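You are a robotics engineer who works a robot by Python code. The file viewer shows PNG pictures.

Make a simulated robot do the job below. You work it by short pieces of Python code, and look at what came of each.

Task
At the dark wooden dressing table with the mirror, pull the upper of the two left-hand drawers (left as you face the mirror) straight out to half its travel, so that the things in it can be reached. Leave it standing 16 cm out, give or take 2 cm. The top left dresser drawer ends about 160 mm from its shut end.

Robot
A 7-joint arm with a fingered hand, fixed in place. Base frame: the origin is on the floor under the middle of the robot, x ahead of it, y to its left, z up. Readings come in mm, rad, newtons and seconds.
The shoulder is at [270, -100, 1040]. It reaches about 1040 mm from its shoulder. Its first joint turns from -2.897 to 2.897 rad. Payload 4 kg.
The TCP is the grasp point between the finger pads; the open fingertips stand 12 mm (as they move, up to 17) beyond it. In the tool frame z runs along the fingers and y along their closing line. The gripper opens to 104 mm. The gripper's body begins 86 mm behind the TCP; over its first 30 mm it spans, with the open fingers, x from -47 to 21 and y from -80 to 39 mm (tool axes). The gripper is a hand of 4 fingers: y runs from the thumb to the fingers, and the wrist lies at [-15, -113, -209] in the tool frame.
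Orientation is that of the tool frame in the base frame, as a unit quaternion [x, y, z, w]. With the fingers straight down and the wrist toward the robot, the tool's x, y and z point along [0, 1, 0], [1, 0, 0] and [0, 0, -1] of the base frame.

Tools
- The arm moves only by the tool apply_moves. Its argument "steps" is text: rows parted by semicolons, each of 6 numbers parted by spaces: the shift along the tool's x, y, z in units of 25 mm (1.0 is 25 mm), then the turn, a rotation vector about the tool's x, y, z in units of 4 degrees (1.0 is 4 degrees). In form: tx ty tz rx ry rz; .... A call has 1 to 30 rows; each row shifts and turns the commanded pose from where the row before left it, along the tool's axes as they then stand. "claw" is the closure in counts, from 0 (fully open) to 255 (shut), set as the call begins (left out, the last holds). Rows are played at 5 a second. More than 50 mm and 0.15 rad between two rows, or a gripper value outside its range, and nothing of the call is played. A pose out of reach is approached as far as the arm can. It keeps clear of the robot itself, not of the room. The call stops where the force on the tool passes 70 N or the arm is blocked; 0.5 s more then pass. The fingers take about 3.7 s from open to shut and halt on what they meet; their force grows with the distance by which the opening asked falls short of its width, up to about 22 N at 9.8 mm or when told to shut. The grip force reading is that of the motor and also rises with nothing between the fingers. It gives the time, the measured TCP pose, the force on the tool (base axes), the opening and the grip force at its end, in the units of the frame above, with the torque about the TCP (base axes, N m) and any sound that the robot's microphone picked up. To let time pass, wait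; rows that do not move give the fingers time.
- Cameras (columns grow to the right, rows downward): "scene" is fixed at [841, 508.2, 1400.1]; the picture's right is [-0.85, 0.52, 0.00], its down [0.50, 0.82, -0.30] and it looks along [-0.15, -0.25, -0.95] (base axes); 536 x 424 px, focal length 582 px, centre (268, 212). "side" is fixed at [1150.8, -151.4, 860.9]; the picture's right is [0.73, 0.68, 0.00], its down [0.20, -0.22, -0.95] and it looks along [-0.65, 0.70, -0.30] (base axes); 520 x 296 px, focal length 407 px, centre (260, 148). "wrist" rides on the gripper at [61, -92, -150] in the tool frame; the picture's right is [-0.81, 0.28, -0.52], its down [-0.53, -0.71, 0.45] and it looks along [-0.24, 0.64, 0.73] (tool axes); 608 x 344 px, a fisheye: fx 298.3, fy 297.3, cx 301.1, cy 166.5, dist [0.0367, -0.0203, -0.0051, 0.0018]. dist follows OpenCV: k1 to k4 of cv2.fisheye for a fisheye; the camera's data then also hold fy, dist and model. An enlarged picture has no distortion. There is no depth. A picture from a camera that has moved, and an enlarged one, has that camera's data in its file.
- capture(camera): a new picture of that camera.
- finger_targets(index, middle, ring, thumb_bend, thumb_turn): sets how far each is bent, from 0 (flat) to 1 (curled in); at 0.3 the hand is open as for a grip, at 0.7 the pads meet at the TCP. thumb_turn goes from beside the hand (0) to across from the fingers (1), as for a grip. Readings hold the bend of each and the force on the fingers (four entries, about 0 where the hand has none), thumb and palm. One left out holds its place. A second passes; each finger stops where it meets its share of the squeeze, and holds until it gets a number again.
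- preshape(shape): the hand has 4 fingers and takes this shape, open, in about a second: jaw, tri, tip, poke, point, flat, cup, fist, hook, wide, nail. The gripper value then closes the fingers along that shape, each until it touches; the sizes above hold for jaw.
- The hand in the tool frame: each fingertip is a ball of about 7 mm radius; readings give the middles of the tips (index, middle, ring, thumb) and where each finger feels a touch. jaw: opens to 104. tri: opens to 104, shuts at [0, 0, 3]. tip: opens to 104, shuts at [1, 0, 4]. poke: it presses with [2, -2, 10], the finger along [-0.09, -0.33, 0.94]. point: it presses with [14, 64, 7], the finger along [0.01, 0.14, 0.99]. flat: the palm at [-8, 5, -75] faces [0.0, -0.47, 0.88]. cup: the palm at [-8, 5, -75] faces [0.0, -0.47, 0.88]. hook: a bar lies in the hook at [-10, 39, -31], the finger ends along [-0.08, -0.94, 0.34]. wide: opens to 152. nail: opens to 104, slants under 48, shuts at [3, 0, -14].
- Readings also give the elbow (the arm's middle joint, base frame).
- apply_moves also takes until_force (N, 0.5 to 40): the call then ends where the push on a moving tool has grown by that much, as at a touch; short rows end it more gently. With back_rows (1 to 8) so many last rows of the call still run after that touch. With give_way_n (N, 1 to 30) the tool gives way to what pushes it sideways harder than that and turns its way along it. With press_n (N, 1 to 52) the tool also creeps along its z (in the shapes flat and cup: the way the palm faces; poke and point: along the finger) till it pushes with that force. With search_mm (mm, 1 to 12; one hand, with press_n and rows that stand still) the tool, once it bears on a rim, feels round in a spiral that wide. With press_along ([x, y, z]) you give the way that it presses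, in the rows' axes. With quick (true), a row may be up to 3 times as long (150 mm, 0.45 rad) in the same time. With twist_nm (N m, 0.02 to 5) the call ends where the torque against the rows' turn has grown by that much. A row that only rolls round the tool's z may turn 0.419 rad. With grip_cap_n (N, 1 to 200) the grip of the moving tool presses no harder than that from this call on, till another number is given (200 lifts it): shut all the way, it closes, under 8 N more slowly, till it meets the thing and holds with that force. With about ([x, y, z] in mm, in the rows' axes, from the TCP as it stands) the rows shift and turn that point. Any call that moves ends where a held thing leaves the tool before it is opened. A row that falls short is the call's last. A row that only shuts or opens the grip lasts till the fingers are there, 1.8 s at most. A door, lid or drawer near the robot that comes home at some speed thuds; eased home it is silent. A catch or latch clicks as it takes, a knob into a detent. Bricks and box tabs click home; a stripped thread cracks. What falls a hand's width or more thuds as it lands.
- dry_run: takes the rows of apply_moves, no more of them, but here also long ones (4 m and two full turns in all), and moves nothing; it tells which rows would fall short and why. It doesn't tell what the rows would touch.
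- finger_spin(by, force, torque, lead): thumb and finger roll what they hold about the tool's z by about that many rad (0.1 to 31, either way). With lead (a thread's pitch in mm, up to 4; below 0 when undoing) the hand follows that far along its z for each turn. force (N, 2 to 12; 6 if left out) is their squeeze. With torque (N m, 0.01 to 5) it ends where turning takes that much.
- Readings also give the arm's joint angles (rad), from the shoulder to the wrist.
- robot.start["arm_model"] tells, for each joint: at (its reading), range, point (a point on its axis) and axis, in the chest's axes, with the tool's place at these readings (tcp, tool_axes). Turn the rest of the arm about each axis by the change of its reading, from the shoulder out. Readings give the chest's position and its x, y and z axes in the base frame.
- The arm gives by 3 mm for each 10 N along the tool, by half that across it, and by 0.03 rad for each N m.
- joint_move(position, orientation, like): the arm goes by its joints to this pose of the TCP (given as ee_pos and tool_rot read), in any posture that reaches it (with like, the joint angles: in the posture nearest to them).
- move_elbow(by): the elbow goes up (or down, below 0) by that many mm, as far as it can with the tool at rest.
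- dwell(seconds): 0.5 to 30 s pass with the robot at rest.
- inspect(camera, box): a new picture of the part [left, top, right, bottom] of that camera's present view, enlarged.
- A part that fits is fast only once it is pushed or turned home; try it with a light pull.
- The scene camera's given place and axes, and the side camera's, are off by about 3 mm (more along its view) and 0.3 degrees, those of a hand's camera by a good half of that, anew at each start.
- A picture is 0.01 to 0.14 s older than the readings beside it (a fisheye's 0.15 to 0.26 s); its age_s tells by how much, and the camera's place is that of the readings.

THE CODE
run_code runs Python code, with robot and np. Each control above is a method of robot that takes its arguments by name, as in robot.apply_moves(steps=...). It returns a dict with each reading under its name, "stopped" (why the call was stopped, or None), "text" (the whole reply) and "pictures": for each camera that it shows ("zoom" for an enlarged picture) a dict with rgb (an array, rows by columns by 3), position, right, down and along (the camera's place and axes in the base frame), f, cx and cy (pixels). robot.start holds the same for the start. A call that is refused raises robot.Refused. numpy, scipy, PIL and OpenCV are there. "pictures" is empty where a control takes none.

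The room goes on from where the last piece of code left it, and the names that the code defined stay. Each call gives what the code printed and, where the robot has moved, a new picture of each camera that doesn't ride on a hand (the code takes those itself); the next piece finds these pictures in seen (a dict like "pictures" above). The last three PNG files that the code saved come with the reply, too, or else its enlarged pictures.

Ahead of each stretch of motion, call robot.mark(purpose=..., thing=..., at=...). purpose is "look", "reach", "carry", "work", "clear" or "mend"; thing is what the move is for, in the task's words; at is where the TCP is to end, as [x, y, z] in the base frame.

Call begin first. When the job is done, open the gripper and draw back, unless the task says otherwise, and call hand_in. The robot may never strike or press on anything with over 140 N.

Request:
begin()

```text
The code runs in /workdir/runs/start0.
t: 0.0
ee_pos: [554.9, 265.4, 720.2]
tool_rot: [0.707, 0.707, 0.001, 0.001]
force: [0.3, -0.2, 0.3]
torque: [-0.03, -0.01, 0.03]
gripper_width: 103.8
gripper_force: 0.1
shape: jaw
bend: [0.3, 0.3, 0.3, 0.3, 0.97]
finger forces: [0.0, 0.0, 0.0, 0.0, 0.0, 0.1]
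fingertips: [[6.8, 57.9, 3.4], [-10.7, 59.0, 3.8], [-28.2, 58.4, -0.5], [0.3, -58.9, 2.1]]
joint angles: [-1.114, 0.806, 0.007, 2.295, 1.169, -0.635, -0.065]
elbow: [417.4, 198.9, 1305.2]
chest position: [271.9, -0.1, 1038.9]
chest axes: [[1.0, -0.0002, -0.0015], [0.0002, 1.0, -0.0004], [0.0015, 0.0004, 1.0]]
at 0 s; pictures: scene, side
```

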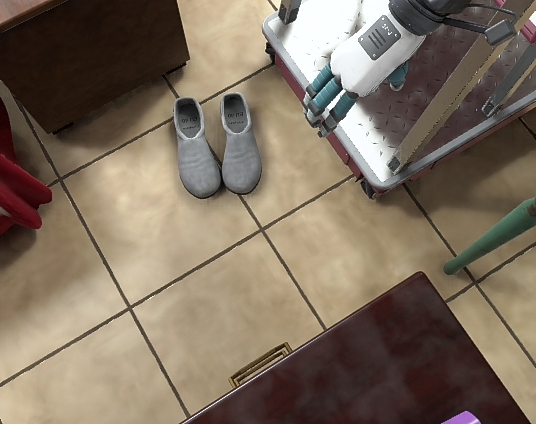

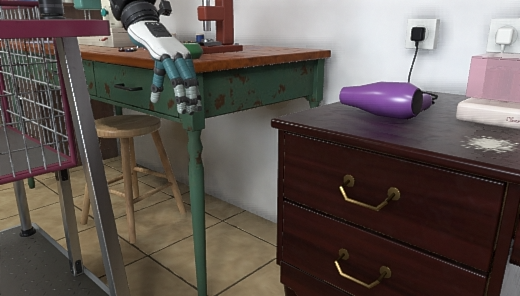

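```python
from PIL import Image
import json
s=robot.start
print(s.keys())
for k,v in s.items():
    if k not in('pictures','text'): print(k,v)
for c,p in s['pictures'].items():
    print(c,{k:v for k,v in p.items() if k!='rgb'})
z1=robot.inspect(camera='side',box=[325,160,415,225])
z2=robot.inspect(camera='scene',box=[215,330,305,400])
w=robot.capture(camera='wrist')
Image.fromarray(z1['pictures']['zoom']['rgb']).save('z1.png')
Image.fromarray(z2['pictures']['zoom']['rgb']).save('z2.png')
Image.fromarray(w['pictures']['wrist']['rgb']).save('w.png')
for z in (z1,z2,w):
    for c,p in z['pictures'].items():
        print(c,p['rgb'].shape,{k:v for k,v in p.items() if k!='rgb'})
```

```text
dict_keys(['stopped', 'text', 't', 'ee_pos', 'tool_rot', 'force', 'torque', 'gripper_width', 'gripper_force', 'shape', 'bend', 'finger forces', 'fingertips', 'joint angles', 'elbow', 'chest position', 'chest axes', 'pictures', 'arm_model'])
stopped None
t 0.0
ee_pos [554.9, 265.4, 720.2]
tool_rot [0.707, 0.707, 0.001, 0.001]
force [0.3, -0.2, 0.3]
torque [-0.03, -0.01, 0.03]
gripper_width 103.8
gripper_force 0.1
shape jaw
bend [0.3, 0.3, 0.3, 0.3, 0.97]
finger forces [0.0, 0.0, 0.0, 0.0, 0.0, 0.1]
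fingertips [[6.8, 57.9, 3.4], [-10.7, 59.0, 3.8], [-28.2, 58.4, -0.5], [0.3, -58.9, 2.1]]
joint angles [-1.114, 0.806, 0.007, 2.295, 1.169, -0.635, -0.065]
elbow [417.4, 198.9, 1305.2]
chest position [271.9, -0.1, 1038.9]
chest axes [[1.0, -0.0002, -0.0015], [0.0002, 1.0, -0.0004], [0.0015, 0.0004, 1.0]]
arm_model {'at': [-1.11282, 0.80617, 0.00768, 2.29493, 1.17007, -0.6346, -0.06528], 'range': [[-2.86234, 2.86234], [-1.46608, 2.05949], [-2.56563, 2.56563], [0.03491, 2.56563], [-2.86234, 2.86234], [-2.00713, 2.00713], [-3.00197, 3.00197]], 'point': [[-1.4, -100.4, -142.9], [-1.6, -100.5, 1.1], [38.9, -18.2, 89.2], [145.3, 198.9, 266.0], [164.5, 239.6, 147.5], [168.2, 249.6, -108.0], [210.4, 249.7, -163.8]], 'axis': [[0.0015, 0.0004, -1.0], [-0.8969, 0.4422, -0.0012], [0.318, 0.6469, 0.693], [-0.8993, 0.4374, 0.0044], [0.0143, 0.0394, -0.9991], [0.0517, 0.9979, 0.04], [0.6036, 0.0007, -0.7973]], 'slides': [False, False, False, False, False, False, False], 'tcp': [282.1, 264.8, -316.9], 'tool_axes': [[-0.0002, 1.0, 0.0007], [1.0, 0.0002, 0.0022], [0.0022, 0.0007, -1.0]]}
scene {'position': array([ 841. ,  508.2, 1400.1]), 'right': array([-0.8542,  0.52  ,  0.    ]), 'down': array([ 0.4964,  0.8153, -0.2982]), 'along': array([-0.155 , -0.2547, -0.9545]), 'f': 582.5, 'cx': 268.0, 'cy': 212.0, 'age_s': 0.046}
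wrist {'position': array([462. , 324.7, 867.8]), 'right': array([ 0.2762, -0.8104,  0.5167]), 'down': array([-0.7132, -0.5332, -0.455 ]), 'along': array([ 0.6442, -0.2428, -0.7252]), 'f': 298.3, 'cx': 301.1, 'cy': 166.5, 'fy': 297.3, 'dist': array([ 0.0367, -0.0203, -0.0051,  0.0018]), 'model': 'fisheye', 'age_s': 0.183}
side {'position': array([1150.8, -151.4,  860.9]), 'right': array([0.7317, 0.6817, 0.    ]), 'down': array([ 0.2047, -0.2197, -0.9539]), 'along': array([-0.6502,  0.6979, -0.3003]), 'f': 406.6, 'cx': 260.0, 'cy': 148.0, 'age_s': 0.032}
zoom (296, 520, 3) {'position': array([1150.8, -151.4,  860.9]), 'right': array([0.7317, 0.6817, 0.    ]), 'down': array([ 0.2047, -0.2197, -0.9539]), 'along': array([-0.6502,  0.6979, -0.3003]), 'f': 1851.7, 'cx': -240.9, 'cy': -54.6, 'age_s': 0.032}
zoom (424, 536, 3) {'position': array([ 841. ,  508.2, 1400.1]), 'right': array([-0.8542,  0.52  ,  0.    ]), 'down': array([ 0.4964,  0.8153, -0.2982]), 'along': array([-0.155 , -0.2547, -0.9545]), 'f': 3468.9, 'cx': 315.6, 'cy': -699.2, 'age_s': 0.046}
wrist (344, 608, 3) {'position': array([462. , 324.7, 867.8]), 'right': array([ 0.2762, -0.8104,  0.5167]), 'down': array([-0.7132, -0.5332, -0.455 ]), 'along': array([ 0.6442, -0.2428, -0.7252]), 'f': 298.3, 'cx': 301.1, 'cy': 166.5, 'fy': 297.3, 'dist': array([ 0.0367, -0.0203, -0.0051,  0.0018]), 'model': 'fisheye', 'age_s': 0.183}
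at 0 s; pictures: z1.png, z2.png, w.png
```

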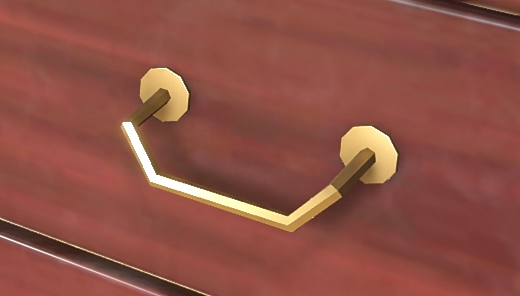

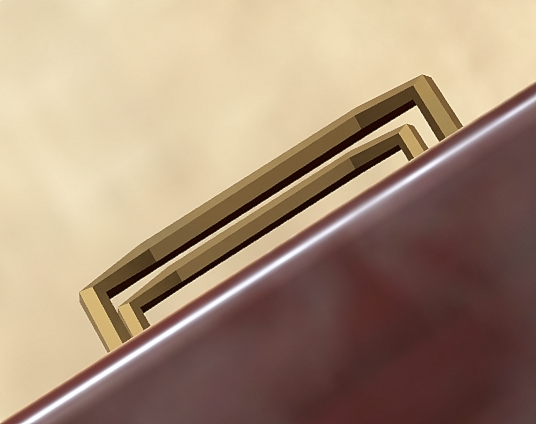

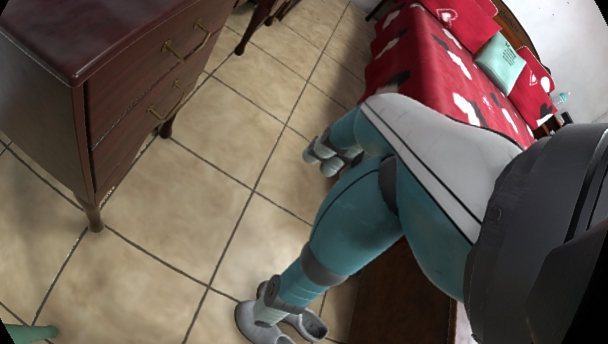

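```python
import cv2
def ray(p,uv):
    u,v=uv
    if p.get('model')=='fisheye':
        K=np.array([[p['f'],0,p['cx']],[0,p['fy'],p['cy']],[0,0,1]])
        x,y=cv2.fisheye.undistortPoints(np.array([[[u,v]]],float),K,np.array(p['dist']))[0,0]
    else:
        x=(u-p['cx'])/p['f'];y=(v-p['cy'])/p['f']
    d=x*np.array(p['right'])+y*np.array(p['down'])+np.array(p['along'])
    return np.array(p['position'],float),d/np.linalg.norm(d)
def tri(*rs):
    A=np.zeros((3,3));b=np.zeros(3)
    for o,d in rs:
        M=np.eye(3)-np.outer(d,d);A+=M;b+=M@o
    P=np.linalg.solve(A,b)
    return P,[float(np.linalg.norm(np.cross(P-o,d))) for o,d in rs]
def proj(p,P):
    d=np.array(P,float)-p['position']
    c=np.array([d@p['right'],d@p['down'],d@p['along']])
    if p.get('model')=='fisheye':
        r=np.hypot(c[0],c[1]);th=np.arctan2(r,c[2]);k=p['dist']
        td=th*(1+k[0]*th**2+k[1]*th**4+k[2]*th**6+k[3]*th**8)
        return np.array([p['cx']+p['f']*td*c[0]/r,p['cy']+p['fy']*td*c[1]/r])
    return np.array([p['cx']+p['f']*c[0]/c[2],p['cy']+p['f']*c[1]/c[2]])
def hit(r,ax,val):
    o,d=r;return o+d*(val-o[ax])/d[ax]
np.set_printoptions(precision=3,suppress=True)
A=z1['pictures']['zoom'];B=z2['pictures']['zoom'];W0=w['pictures']['wrist']
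for n,a,b in [('Lcorner',(128,124),(421,88)),('Lbend',(154,179),(357,124)),('Rbend',(291,224),(148,260)),('Rcorner',(336,191),(93,295))]:
    P,e=tri(ray(A,a),ray(B,b));print(n,P,e,proj(W0,P))
S=s['pictures']['scene'];D=s['pictures']['side']
P,e=tri(ray(S,(421,271)),ray(D,(272,120)));print('top corner',P,e,proj(W0,P))
for uv in [(421,271),(181,423),(535,422)]:
    print(hit(ray(S,uv),2,P[2]))
for uv in [(0,421),(535,83)]:
    print(hit(ray(B,uv),2,P[2]))
z3=robot.inspect(camera='side',box=[260,100,520,296])
z4=robot.inspect(camera='wrist',box=[130,5,240,135])
z5=robot.inspect(camera='side',box=[100,0,240,125])
for i,z in enumerate((z3,z4,z5)):
    im=Image.fromarray(z['pictures']['zoom']['rgb']);im.resize((im.width*2,im.height*2),Image.LANCZOS).save(f'a{i}.png')
```

```text
Lcorner [784.56  463.811 563.956] [0.6435574979260908, 0.643557497926197] [177.731  53.528]
Lbend [800.287 461.676 544.935] [1.339048590793658, 1.3390485907935592] [181.572  58.354]
Rbend [859.645 462.95  544.285] [0.8592006661661299, 0.85920066616605] [200.408  42.002]
Rcorner [874.807 464.356 562.652] [0.09042216111785217, 0.0904221611178716] [207.706  29.971]
top corner [594.042 482.089 658.281] [1.1149748381739721, 1.1149748381739009] [70.135 70.929]
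[593.086 481.429 658.281]
[947.396 482.341 658.281]
[584.243 702.092 658.281]
[899.606 480.86  658.281]
[770.507 480.633 658.281]
at 0 s; pictures: a0.png, a1.png, a2.png
```

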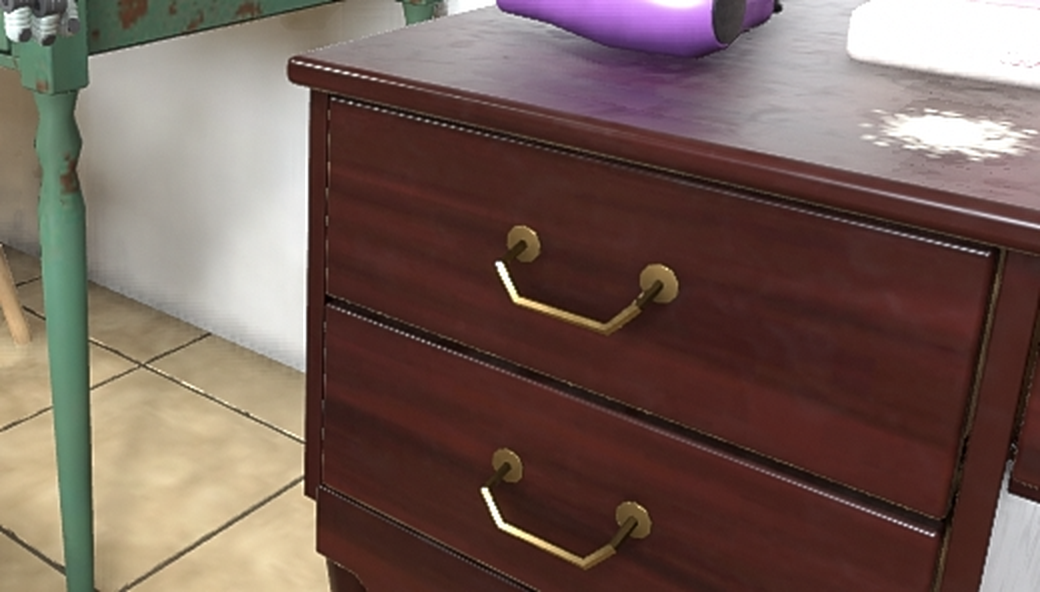

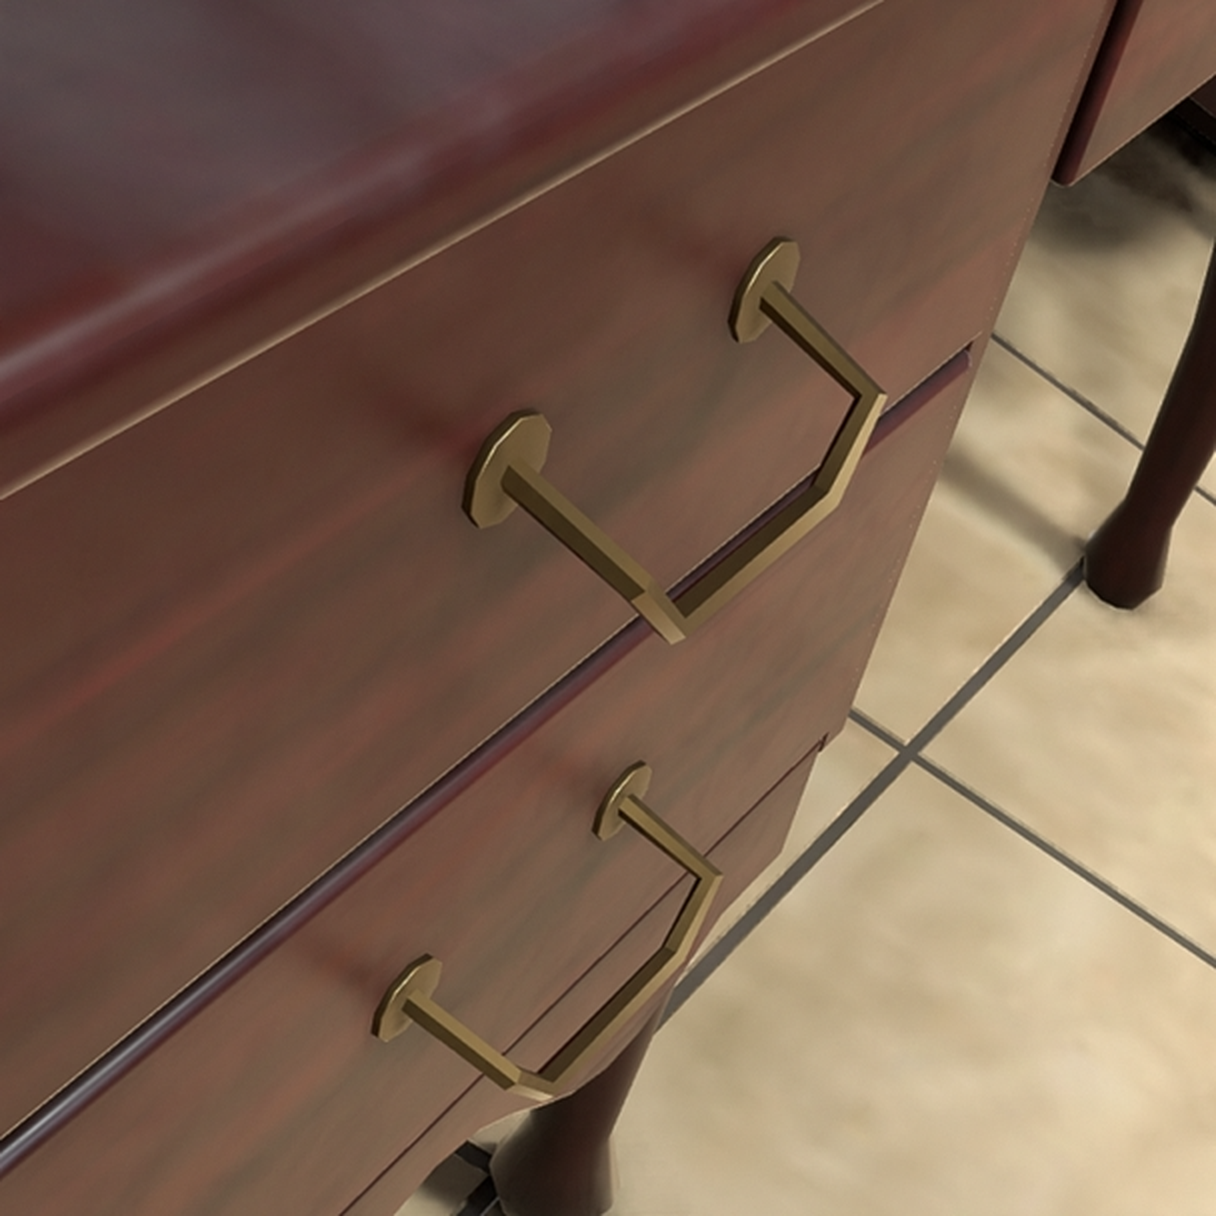

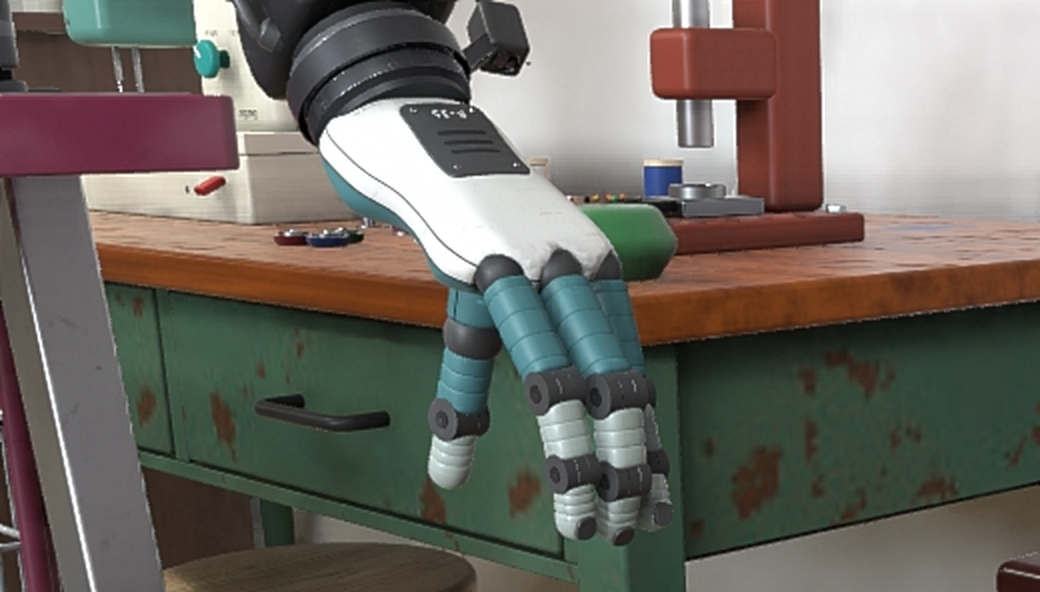

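```python
from scipy.spatial.transform import Rotation as Rot, Slerp
from scipy.optimize import least_squares
C=z4['pictures']['zoom'];E=z3['pictures']['zoom'];H=z5['pictures']['zoom']
h=lambda u,v:(u/2,v/2)
for n,a,b,c in [('Lcorner',(128,124),(421,88),h(647,597)),('Lbend',(154,179),(357,124),h(680,626)),('Rbend',(291,224),(148,260),h(826,494)),('Rcorner',(336,191),(93,295),h(871,397))]:
    print(n,tri(ray(A,a),ray(B,b),ray(C,c)),tri(ray(A,a),ray(C,c)))
print('Lbase',tri(ray(A,(164,95)),ray(C,h(508,470))))
print('Rbase',tri(ray(A,(369,154)),ray(C,h(765,290))))
print('drawer lower right',tri(ray(E,h(944,514)),ray(C,h(978,335))))
R0=Rot.from_quat(s['tool_rot']).as_matrix();P0=np.array(s['ee_pos'])
for n,uv,tx in [('rMCP',(499,273),-36),('rPIP',(553,392),-33),('rDIP',(572,472),-30),('rtip',(577,520),-28),('mMCP',(562,268),-13),('mPIP',(614,392),-12),('mDIP',(622,480),-11),('mtip',(616,526),-11),('thIP',(458,420),0),('thtip',(451,468),0),('thMCP',(470,338),0)]:
    P=hit(ray(H,h(*uv)),1,P0[1]+tx);print(n,R0.T@(P-P0))
for t in s['fingertips']: print(proj(H,P0+R0@np.array(t))*2, proj(S,P0+R0@np.array(t)))
am=s['arm_model'];CP=np.array(s['chest position']);CA=np.array(s['chest axes']).T
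def fk(q,full=False):
    R=np.eye(3);t=np.zeros(3);pts=[]
    for i in range(7):
        p=np.array(am['point'][i]);a=np.array(am['axis'][i]);a/=np.linalg.norm(a)
        pts.append(CP+CA@(R@p+t))
        Ri=Rot.from_rotvec(a*(q[i]-am['at'][i])).as_matrix()
        t=t+R@(p-Ri@p);R=R@Ri
    P=CP+CA@(R@np.array(am['tcp'])+t);Rt=CA@R@np.array(am['tool_axes']).T
    return (P,Rt,pts) if full else (P,Rt)
print(fk(s['joint angles'],True))
lo,hi=np.array(am['range']).T
def ik(P,R,q0):
    def f(q):
        p,r=fk(q);return np.r_[p-P,300*Rot.from_matrix(r@R.T).as_rotvec(),1.0*(q-q0)]
    r=least_squares(f,np.clip(q0,lo+1e-3,hi-1e-3),bounds=(lo,hi));return r.x,np.linalg.norm(r.fun[:6])
def ori(tilt,yaw=0):
    t=np.radians(tilt)
    R=np.array([[-1,0,0],[0,np.sin(t),np.cos(t)],[0,np.cos(t),-np.sin(t)]]).T
    return Rot.from_euler('z',-yaw,degrees=True).as_matrix()@R
q0=np.array(s['joint angles'])
for tilt in (25,35,40,45,50):
    for yaw in (0,8,15):
        q,e=ik(np.array([820,467,542.]),ori(tilt,yaw),q0);print(tilt,yaw,q,round(e,1),fk(q,True)[2][3],fk(q,True)[2][5])
z6=robot.inspect(camera='scene',box=[290,0,460,145])
im=Image.fromarray(z6['pictures']['zoom']['rgb']);im.resize((im.width*2,im.height*2),Image.LANCZOS).save('b.png')
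for t in s['fingertips']: print(proj(z6['pictures']['zoom'],P0+R0@np.array(t))*2)
```

```text
Lcorner (array([784.452, 460.897, 561.645]), [3.269564905308362, 3.1410696554835873, 5.383475456457546]) (array([784.201, 458.09 , 562.811]), [3.913511887428003, 3.9135118874280903])
Lbend (array([800.429, 459.217, 543.612]), [2.2164854553607922, 3.1715073123154336, 4.108307638679501]) (array([799.782, 456.5  , 544.876]), [2.5217129535524565, 2.5217129535525475])
Rbend (array([859.917, 460.476, 543.279]), [1.9068315190919516, 2.83560560841896, 3.8405373972881187]) (array([859.526, 457.905, 544.339]), [2.332736475804386, 2.332736475804491])
Rcorner (array([874.737, 462.362, 560.817]), [2.526443870207294, 1.945818072129303, 3.818238424782968]) (array([874.561, 460.557, 561.496]), [2.9474416069885727, 2.947441606988737])
Lbase (array([784.415, 486.561, 567.899]), [2.727383415834437, 2.7273834158344497])
Rbase (array([874.365, 487.145, 567.834]), [2.9925662875747365, 2.9925662875746313])
drawer lower right (array([1035.485,  491.657,  483.199]), [5.343100070217446, 5.3431000702174085])
rMCP [-36.     35.96  -83.455]
rPIP [-33.     58.135 -45.392]
rDIP [-30.     61.934 -18.338]
rtip [-28.     60.371  -1.211]
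mMCP [-13.     39.812 -83.896]
mPIP [-12.     63.841 -43.69 ]
mDIP [-11.     64.387 -13.223]
mtip [-11.     59.581   3.71 ]
thIP [  0.    -51.569 -20.317]
thtip [  0.    -59.149  -0.548]
thMCP [  0.    -39.08  -52.815]
[652.908 516.739] [324.261 132.539]
[615.652 525.923] [316.136 122.498]
[573.148 521.354] [309.47  110.282]
[452.502 474.658] [396.145  86.174]
(array([553.544, 264.783, 721.637]), array([[-0.002,  1.   ,  0.002],
       [ 1.   ,  0.002,  0.   ],
       [ 0.   ,  0.002, -1.   ]]), [array([ 270.266, -100.557,  896.042]), array([ 270.282, -100.599, 1040.043]), array([ 310.826,  -18.238, 1128.065]), array([ 417.29 ,  198.999, 1304.659]), array([ 436.349,  239.646, 1186.118]), array([439.785, 249.513, 930.609]), array([481.953, 249.647, 874.785])])
25 0 [-0.537  2.059 -0.011  0.364 -1.007 -1.354  0.605] 23.8 [576.09   80.694 805.543] [815.235 221.656 548.791]
25 8 [-0.563  2.059 -0.018  0.415 -0.857 -1.332  0.508] 7.7 [571.408  88.375 805.546] [795.912 227.441 534.916]
25 15 [-0.762  2.059 -0.544  0.55  -0.14  -1.42   0.546] 0.1 [543.894 131.545 810.634] [772.967 233.685 527.662]
35 0 [-0.56   2.059 -0.173  0.291 -0.973 -1.248  0.725] 2.7 [575.359  82.591 806.064] [832.559 229.771 571.184]
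35 8 [-0.825  2.011 -0.775  0.652 -0.143 -1.398  0.726] 0.0 [543.002 153.047 833.471] [801.913 230.806 569.088]
35 15 [-0.884  1.946 -0.661  0.817 -0.103 -1.394  0.634] 0.0 [532.244 179.737 855.181] [773.279 234.769 569.081]
40 0 [-0.755  2.045 -0.922  0.484 -0.235 -1.354  0.851] 0.1 [558.918 127.003 824.94 ] [834.929 233.841 589.603]
40 8 [-0.853  1.945 -0.735  0.756 -0.24  -1.371  0.73 ] 0.0 [543.147 170.7   857.485] [802.371 234.035 589.583]
40 15 [-0.894  1.883 -0.624  0.898 -0.199 -1.347  0.635] 0.0 [535.112 191.422 878.873] [774.123 237.918 589.578]
45 0 [-0.805  1.976 -0.871  0.615 -0.34  -1.348  0.856] 0.0 [555.446 151.483 848.942] [834.944 238.879 609.728]
45 8 [-0.87   1.886 -0.702  0.832 -0.336 -1.326  0.737] 0.0 [543.998 183.454 879.484] [803.073 239.019 609.718]
45 15 [-0.897  1.824 -0.589  0.959 -0.294 -1.286  0.637] 0.0 [538.616 199.638 901.332] [775.426 242.779 609.715]
50 0 [-0.837  1.921 -0.84   0.698 -0.435 -1.317  0.868] 0.0 [553.171 168.098 869.28 ] [834.948 245.65  629.345]
50 8 [-0.881  1.833 -0.675  0.887 -0.431 -1.268  0.749] 0.0 [544.962 193.074 899.712] [804.014 245.722 629.34 ]
50 15 [-0.896  1.771 -0.555  1.004 -0.389 -1.212  0.643] 0.0 [542.301 205.255 922.377] [777.177 249.317 629.337]
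[239.207 775.121]
[191.697 716.402]
[152.71  644.964]
[659.577 503.983]
at 0 s; pictures: b.png
```

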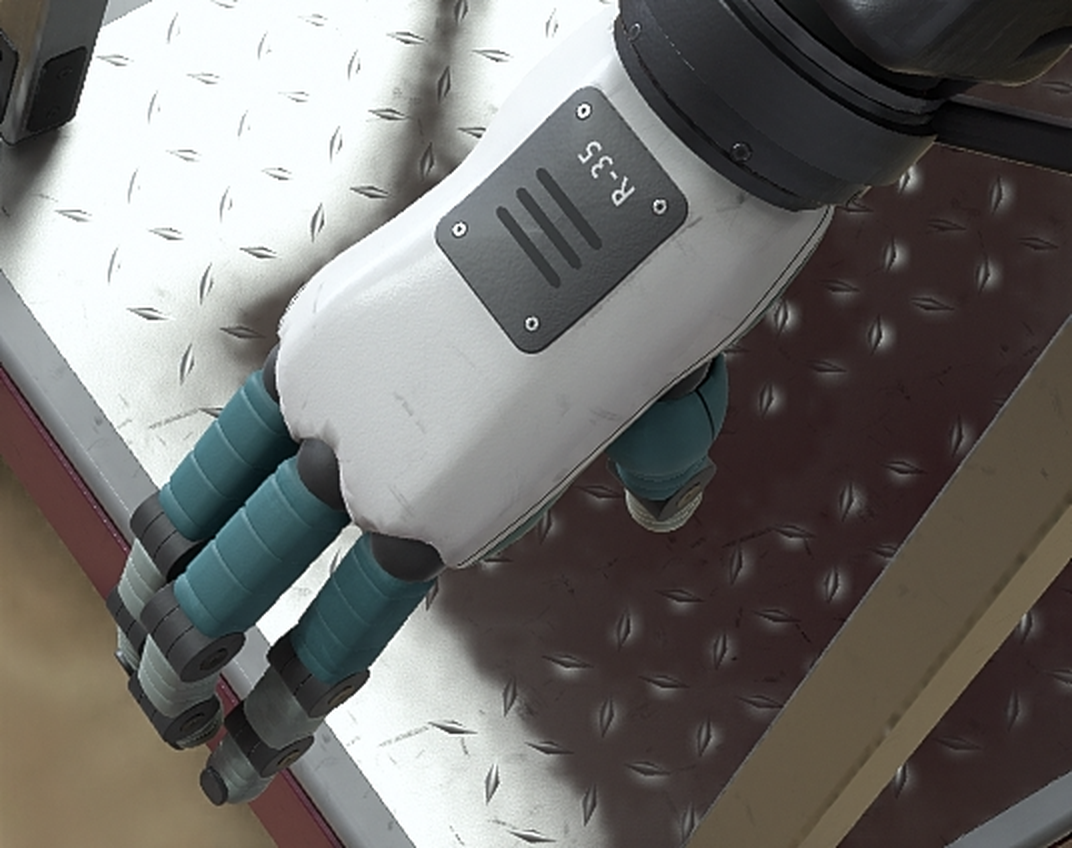

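```python
def rows_from(P,R,poses):
    out=[]
    for p,r in poses:
        d=R.T@(p-P)/25;rv=np.degrees(Rot.from_matrix(R.T@r).as_rotvec())/4
        out.append(' '.join(f'{v:.4f}' for v in np.r_[d,rv]));P,R=p,r
    return '; '.join(out)
def ease(n,a=0.25):
    t=(np.arange(n)+.5)/n;v=np.minimum(1,np.minimum(t,1-t)/a);return np.cumsum(v)/v.sum()
RG=ori(45,0)
bar=np.array([830,460.5,544.])
PG=bar+np.array([-9,0,0])+RG[:,2]*3
PRE=PG-RG[:,2]*45
sl=Slerp([0,1],Rot.from_matrix([R0,RG]))
c1=P0+(PRE-P0)*0.33+np.array([15,-10,15]);c2=PRE-RG[:,2]*75+np.array([-25,0,0])
bez=lambda u:(1-u)**3*P0+3*u*(1-u)**2*c1+3*u*u*(1-u)*c2+u**3*PRE
app=[(bez(u),sl(min(u,1)).as_matrix()) for u in ease(18)]
rest=[(PG,RG)]+[(PG+np.array([0,-40*k,0]),RG) for k in (1,2,3,4)]+[(PG+np.array([0,-160,0])-RG[:,2]*100,RG)]
q=q0
for p,r in app+rest:
    q,e=ik(p,r,q);print(p,q,round(e,1),fk(q,True)[2][3])
print(robot.dry_run(steps=rows_from(P0,R0,app+rest))['text'])
```

```text
[557.435 266.501 719.375] [-1.107  0.814  0.008  2.29   1.14  -0.642 -0.051] 0.0 [ 420.489  199.905 1301.819]
[565.122 269.859 716.835] [-1.084  0.826  0.014  2.29   1.054 -0.665 -0.012] 0.0 [ 428.464  199.293 1297.791]
[578.173 275.63  712.397] [-1.043  0.848  0.025  2.286  0.919 -0.707  0.039] 0.0 [ 442.909  197.604 1290.373]
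[596.846 284.052 705.775] [-0.986  0.882  0.038  2.274  0.745 -0.769  0.089] 0.0 [ 463.954  194.303 1278.607]
[621.293 295.404 696.619] [-0.915  0.93   0.044  2.246  0.539 -0.844  0.128] 0.0 [ 490.842  188.773 1261.411]
[645.904 307.259 686.815] [-0.85   0.982  0.041  2.203  0.346 -0.909  0.149] 0.0 [ 516.55  181.97 1242.26]
[670.319 319.526 676.445] [-0.791  1.037  0.032  2.144  0.162 -0.963  0.161] 0.0 [ 540.486  174.122 1221.428]
[694.181 332.114 665.59 ] [-0.738  1.094  0.019  2.069 -0.015 -1.004  0.172] 0.0 [ 562.161  165.689 1199.034]
[717.13  344.932 654.332] [-0.692  1.154  0.004  1.978 -0.186 -1.037  0.187] 0.0 [ 581.171  157.287 1175.032]
[738.809 357.887 642.753] [-0.655  1.217 -0.013  1.871 -0.35  -1.065  0.211] 0.0 [ 597.191  149.568 1149.241]
[758.859 370.889 630.934] [-0.625  1.284 -0.031  1.75  -0.506 -1.091  0.247] 0.0 [ 609.975  143.062 1121.371]
[776.922 383.847 618.956] [-0.605  1.357 -0.053  1.612 -0.65  -1.122  0.293] 0.0 [ 619.376  137.955 1091.038]
[792.64  396.667 606.902] [-0.591  1.435 -0.078  1.458 -0.781 -1.158  0.348] 0.0 [ 625.36   133.879 1057.761]
[805.654 409.26  594.853] [-0.583  1.522 -0.105  1.284 -0.895 -1.2    0.409] 0.0 [ 627.913  129.85  1020.879]
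[813.677 418.839 585.537] [-0.577  1.597 -0.127  1.132 -0.972 -1.236  0.463] 0.0 [627.479 125.632 989.013]
[818.181 425.539 578.937] [-0.572  1.657 -0.144  1.009 -1.021 -1.261  0.505] 0.0 [625.649 121.424 963.921]
[820.362 429.494 575.004] [-0.569  1.696 -0.154  0.928 -1.049 -1.275  0.533] 0.0 [623.803 118.139 947.573]
[821.    430.802 573.698] [-0.568  1.71  -0.157  0.9   -1.058 -1.28   0.542] 0.0 [623.042 116.868 941.846]
[821.    462.621 541.879] [-0.588  1.86  -0.154  0.627 -1.061 -1.191  0.645] 0.0 [602.426 113.485 881.221]
[821.    422.621 541.879] [-0.552  1.8   -0.162  0.788 -1.063 -1.272  0.563] 0.0 [617.737 105.51  905.253]
[821.    382.621 541.879] [-0.513  1.762 -0.179  0.902 -1.076 -1.343  0.505] 0.0 [630.021  93.668 920.791]
[821.    342.621 541.879] [-0.473  1.736 -0.2    0.988 -1.095 -1.407  0.461] 0.0 [640.529  79.624 931.378]
[821.    302.621 541.879] [-0.431  1.72  -0.224  1.055 -1.118 -1.468  0.425] 0.0 [649.715  63.968 938.466]
[821.    231.911 612.589] [-0.378  1.534 -0.285  1.336 -1.185 -1.596  0.357] 0.0 [ 669.627   45.59  1017.261]
every row is in reach
fingertips at the last pose, as now bent (base frame): [[813.0, 275.0, 652.0], [830.0, 276.0, 652.0], [847.0, 273.0, 655.0], [819.0, 191.0, 570.0]]
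at 0 s; pictures: scene, side
```

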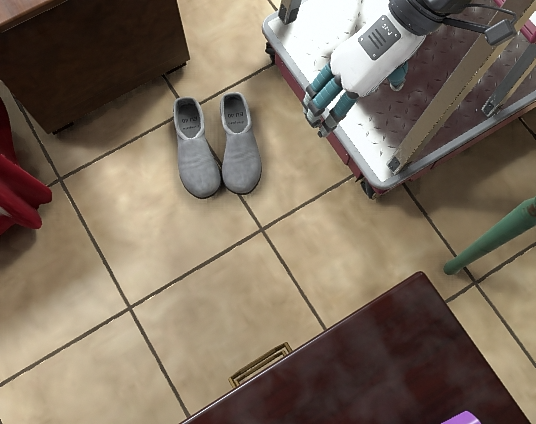

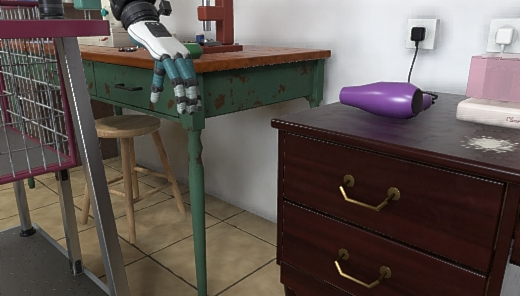

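```python
robot.mark(purpose='reach',thing='handle of the top left dresser drawer',at=PG.round(1).tolist())
r=robot.apply_moves(steps=rows_from(P0,R0,app),claw=196)
print(r['text']);print(PRE,Rot.from_matrix(RG).as_quat())
def pose(r): return np.array(r['ee_pos']),Rot.from_quat(r['tool_rot']).as_matrix()
from PIL import ImageDraw
def look(cam,box,name,pts=()):
    p=robot.inspect(camera=cam,box=[int(v) for v in box])['pictures']['zoom']
    im=Image.fromarray(p['rgb']);im=im.resize((im.width*2,im.height*2),Image.LANCZOS);d=ImageDraw.Draw(im)
    for P in pts:
        u,v=proj(p,P)*2;d.ellipse([u-3,v-3,u+3,v+3],outline=(0,255,0))
    im.save(name);return p
P,R=pose(r);tips=[P+R@np.array(t) for t in r['fingertips']];print(np.array(tips))
hp=[np.array(x) for x in ([784.5,462,562],[800.3,460.5,544],[859.8,460.5,544],[874.7,462,562])]
W1=robot.capture(camera='wrist')['pictures']['wrist'];u,v=proj(W1,bar);print(u,v)
A1=look('side',[275,130,425,225],'s.png',tips+hp)
B1=look('scene',[200,290,320,400],'t.png',tips+hp)
C1=look('wrist',[u-85,v-85,u+85,v+85],'w.png',tips+hp)
```

```text
t: 4.1
ee_pos: [819.9, 430.5, 573.2]
tool_rot: [-0.001, 0.924, 0.382, -0.001]
force: [0.1, 0.1, -0.1]
torque: [0.0, -0.01, 0.0]
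gripper_width: 23.2
gripper_force: 0.0
shape: jaw
bend: [0.62, 0.61, 0.61, 0.61, 1.0]
finger forces: [0.0, 0.1, 0.0, 0.0, 0.0, 0.1]
fingertips: [[6.0, 17.6, 3.7], [-10.9, 19.0, 3.7], [-27.2, 18.1, 0.3], [-0.7, -20.7, 2.7]]
joint angles: [-0.552, 1.702, -0.12, 0.915, -1.091, -1.267, 0.524]
elbow: [625.9, 113.7, 945.4]
joints allow a turn about the tool's z of: [3.84, -0.698]
chest position: [272.3, -0.3, 1038.8]
chest axes: [[1.0, 0.0, -0.002], [0.0, 1.0, -0.0002], [0.002, 0.0002, 1.0]]
[821.    430.802 573.698] [0.    0.924 0.383 0.   ]
[[813.871 445.559 583.015]
 [830.77  446.594 583.985]
 [847.079 443.599 585.739]
 [820.615 417.752 556.67 ]]
281.86501240596465 242.95853550855225
at 4 s; pictures: scene, side, s.png, t.png, w.png
```

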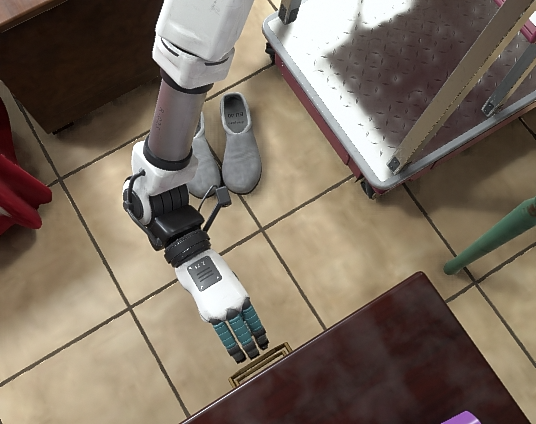

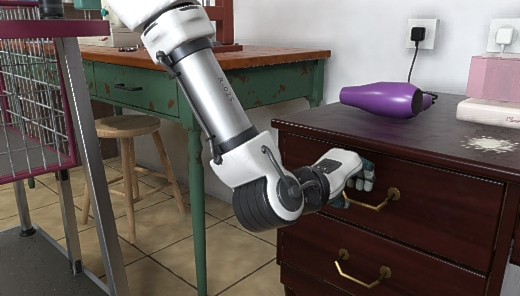

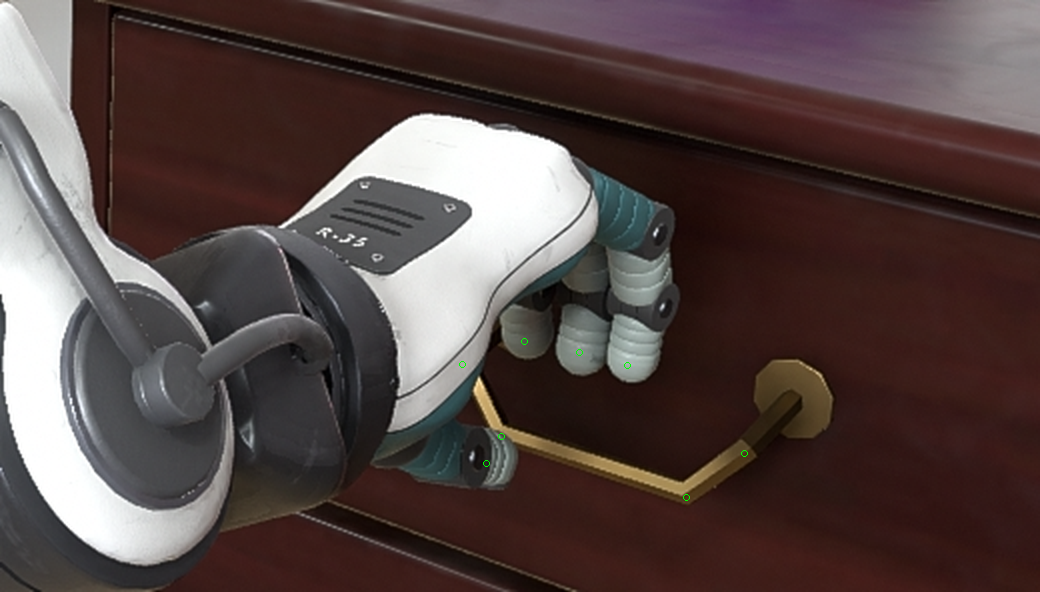

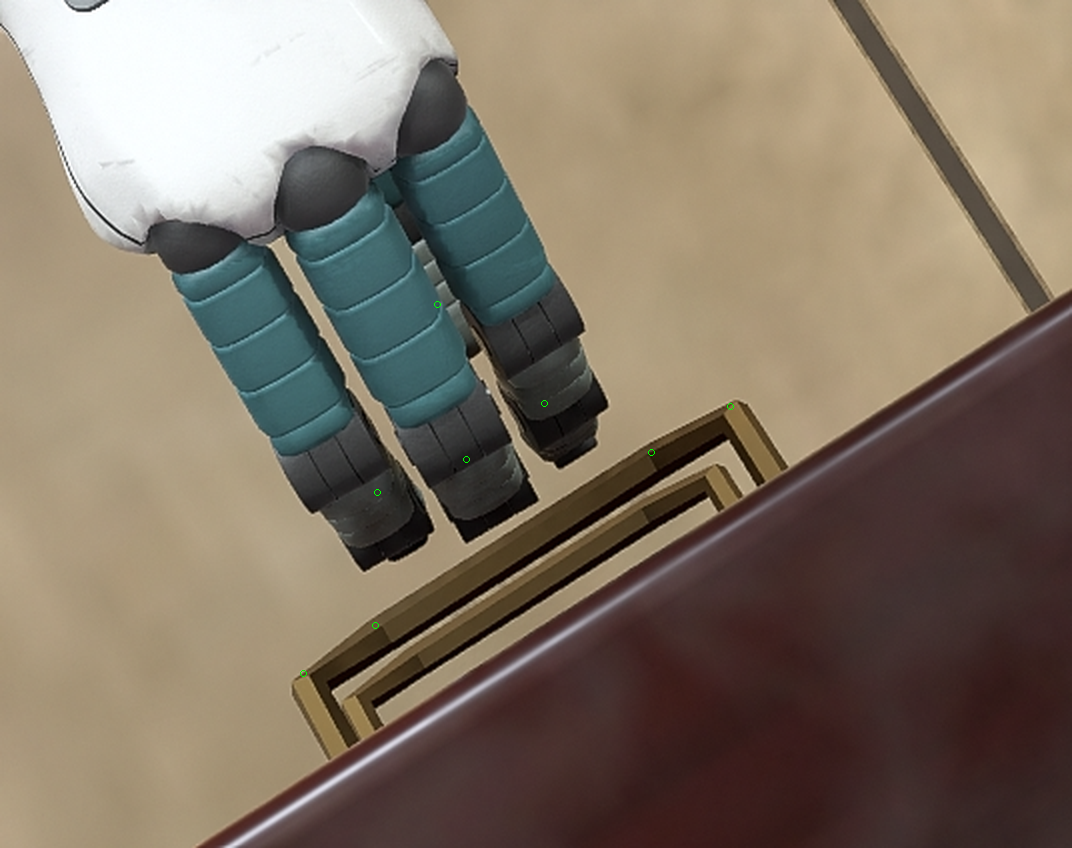

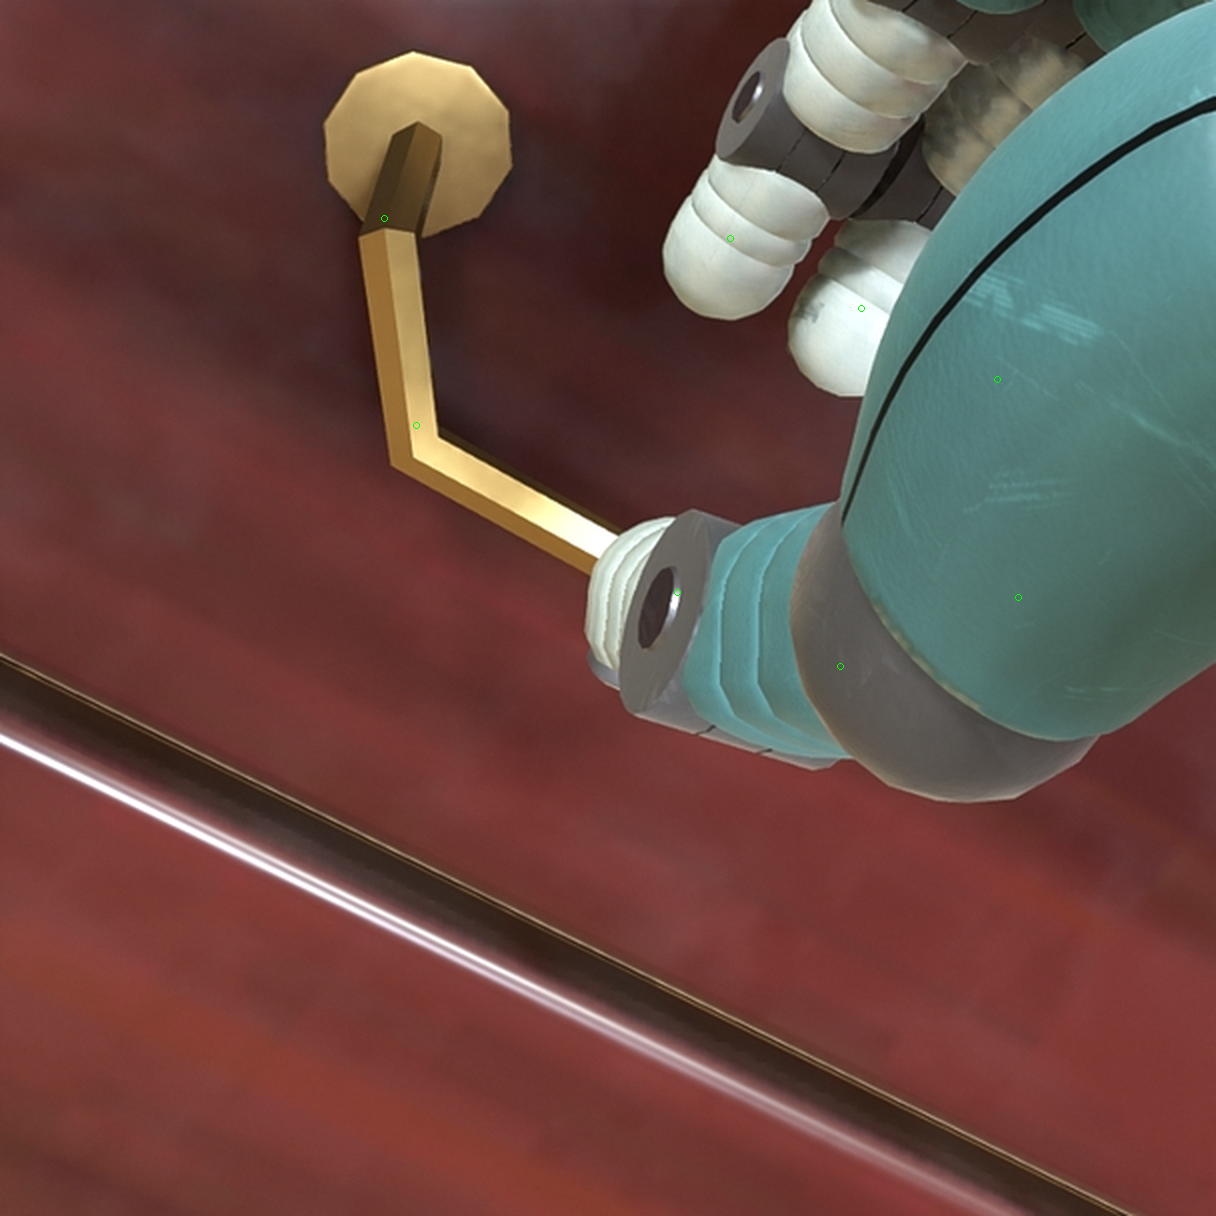

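```python
PG=np.array([820,464.2,540.5])
P,R=pose(r)
robot.mark(purpose='reach',thing='handle of the top left dresser drawer',at=PG.tolist())
r=robot.apply_moves(steps=rows_from(P,RG,[(P+(PG-P)*u,RG) for u in ease(11,0.12)]),claw=210,until_force=5)
print(r['text'])
if r['stopped'] is None and np.linalg.norm(np.array(r['ee_pos'])-PG)<3:
    r=robot.apply_moves(steps='0 0 0 0 0 0',claw=255)
    print(r['text'])
P,R=pose(r);tips=[P+R@np.array(t) for t in r['fingertips']];print(np.array(tips))
W1=robot.capture(camera='wrist')['pictures']['wrist'];u,v=proj(W1,bar)
A2=look('side',[295,145,425,225],'s.png',tips+hp)
B2=look('scene',[200,300,320,410],'t.png',tips+hp)
C2=look('wrist',[u-105,v-85,u+65,v+85],'w.png',tips+hp)
```

```text
t: 7.4
ee_pos: [818.3, 463.5, 543.3]
tool_rot: [0.0, 0.923, 0.384, -0.001]
force: [0.6, -0.4, -0.4]
torque: [0.02, -0.04, -0.03]
gripper_width: 19.0
gripper_force: 0.2
shape: jaw
bend: [0.63, 0.63, 0.63, 0.63, 1.0]
finger forces: [0.1, 0.5, 0.1, 0.0, 0.1, 0.1]
fingertips: [[6.4, 16.0, 3.8], [-10.4, 15.5, 4.1], [-26.6, 16.7, 0.3], [0.0, -16.3, 3.0]]
touch: [-, [-10.7, 36.2, 0.5], -, -]
joint angles: [-0.579, 1.838, -0.113, 0.667, -1.091, -1.185, 0.618]
elbow: [609.1, 114.2, 891.3]
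joints allow a turn about the tool's z of: [2.269, -0.175]
chest position: [272.3, -0.2, 1038.8]
chest axes: [[1.0, 0.0, -0.0019], [0.0, 1.0, -0.0003], [0.0019, 0.0003, 1.0]]
[[811.905 477.469 551.982]
 [828.704 477.342 551.385]
 [844.912 475.505 554.885]
 [818.282 454.138 529.624]]
at 7 s; pictures: scene, side, s.png, t.png, w.png
```

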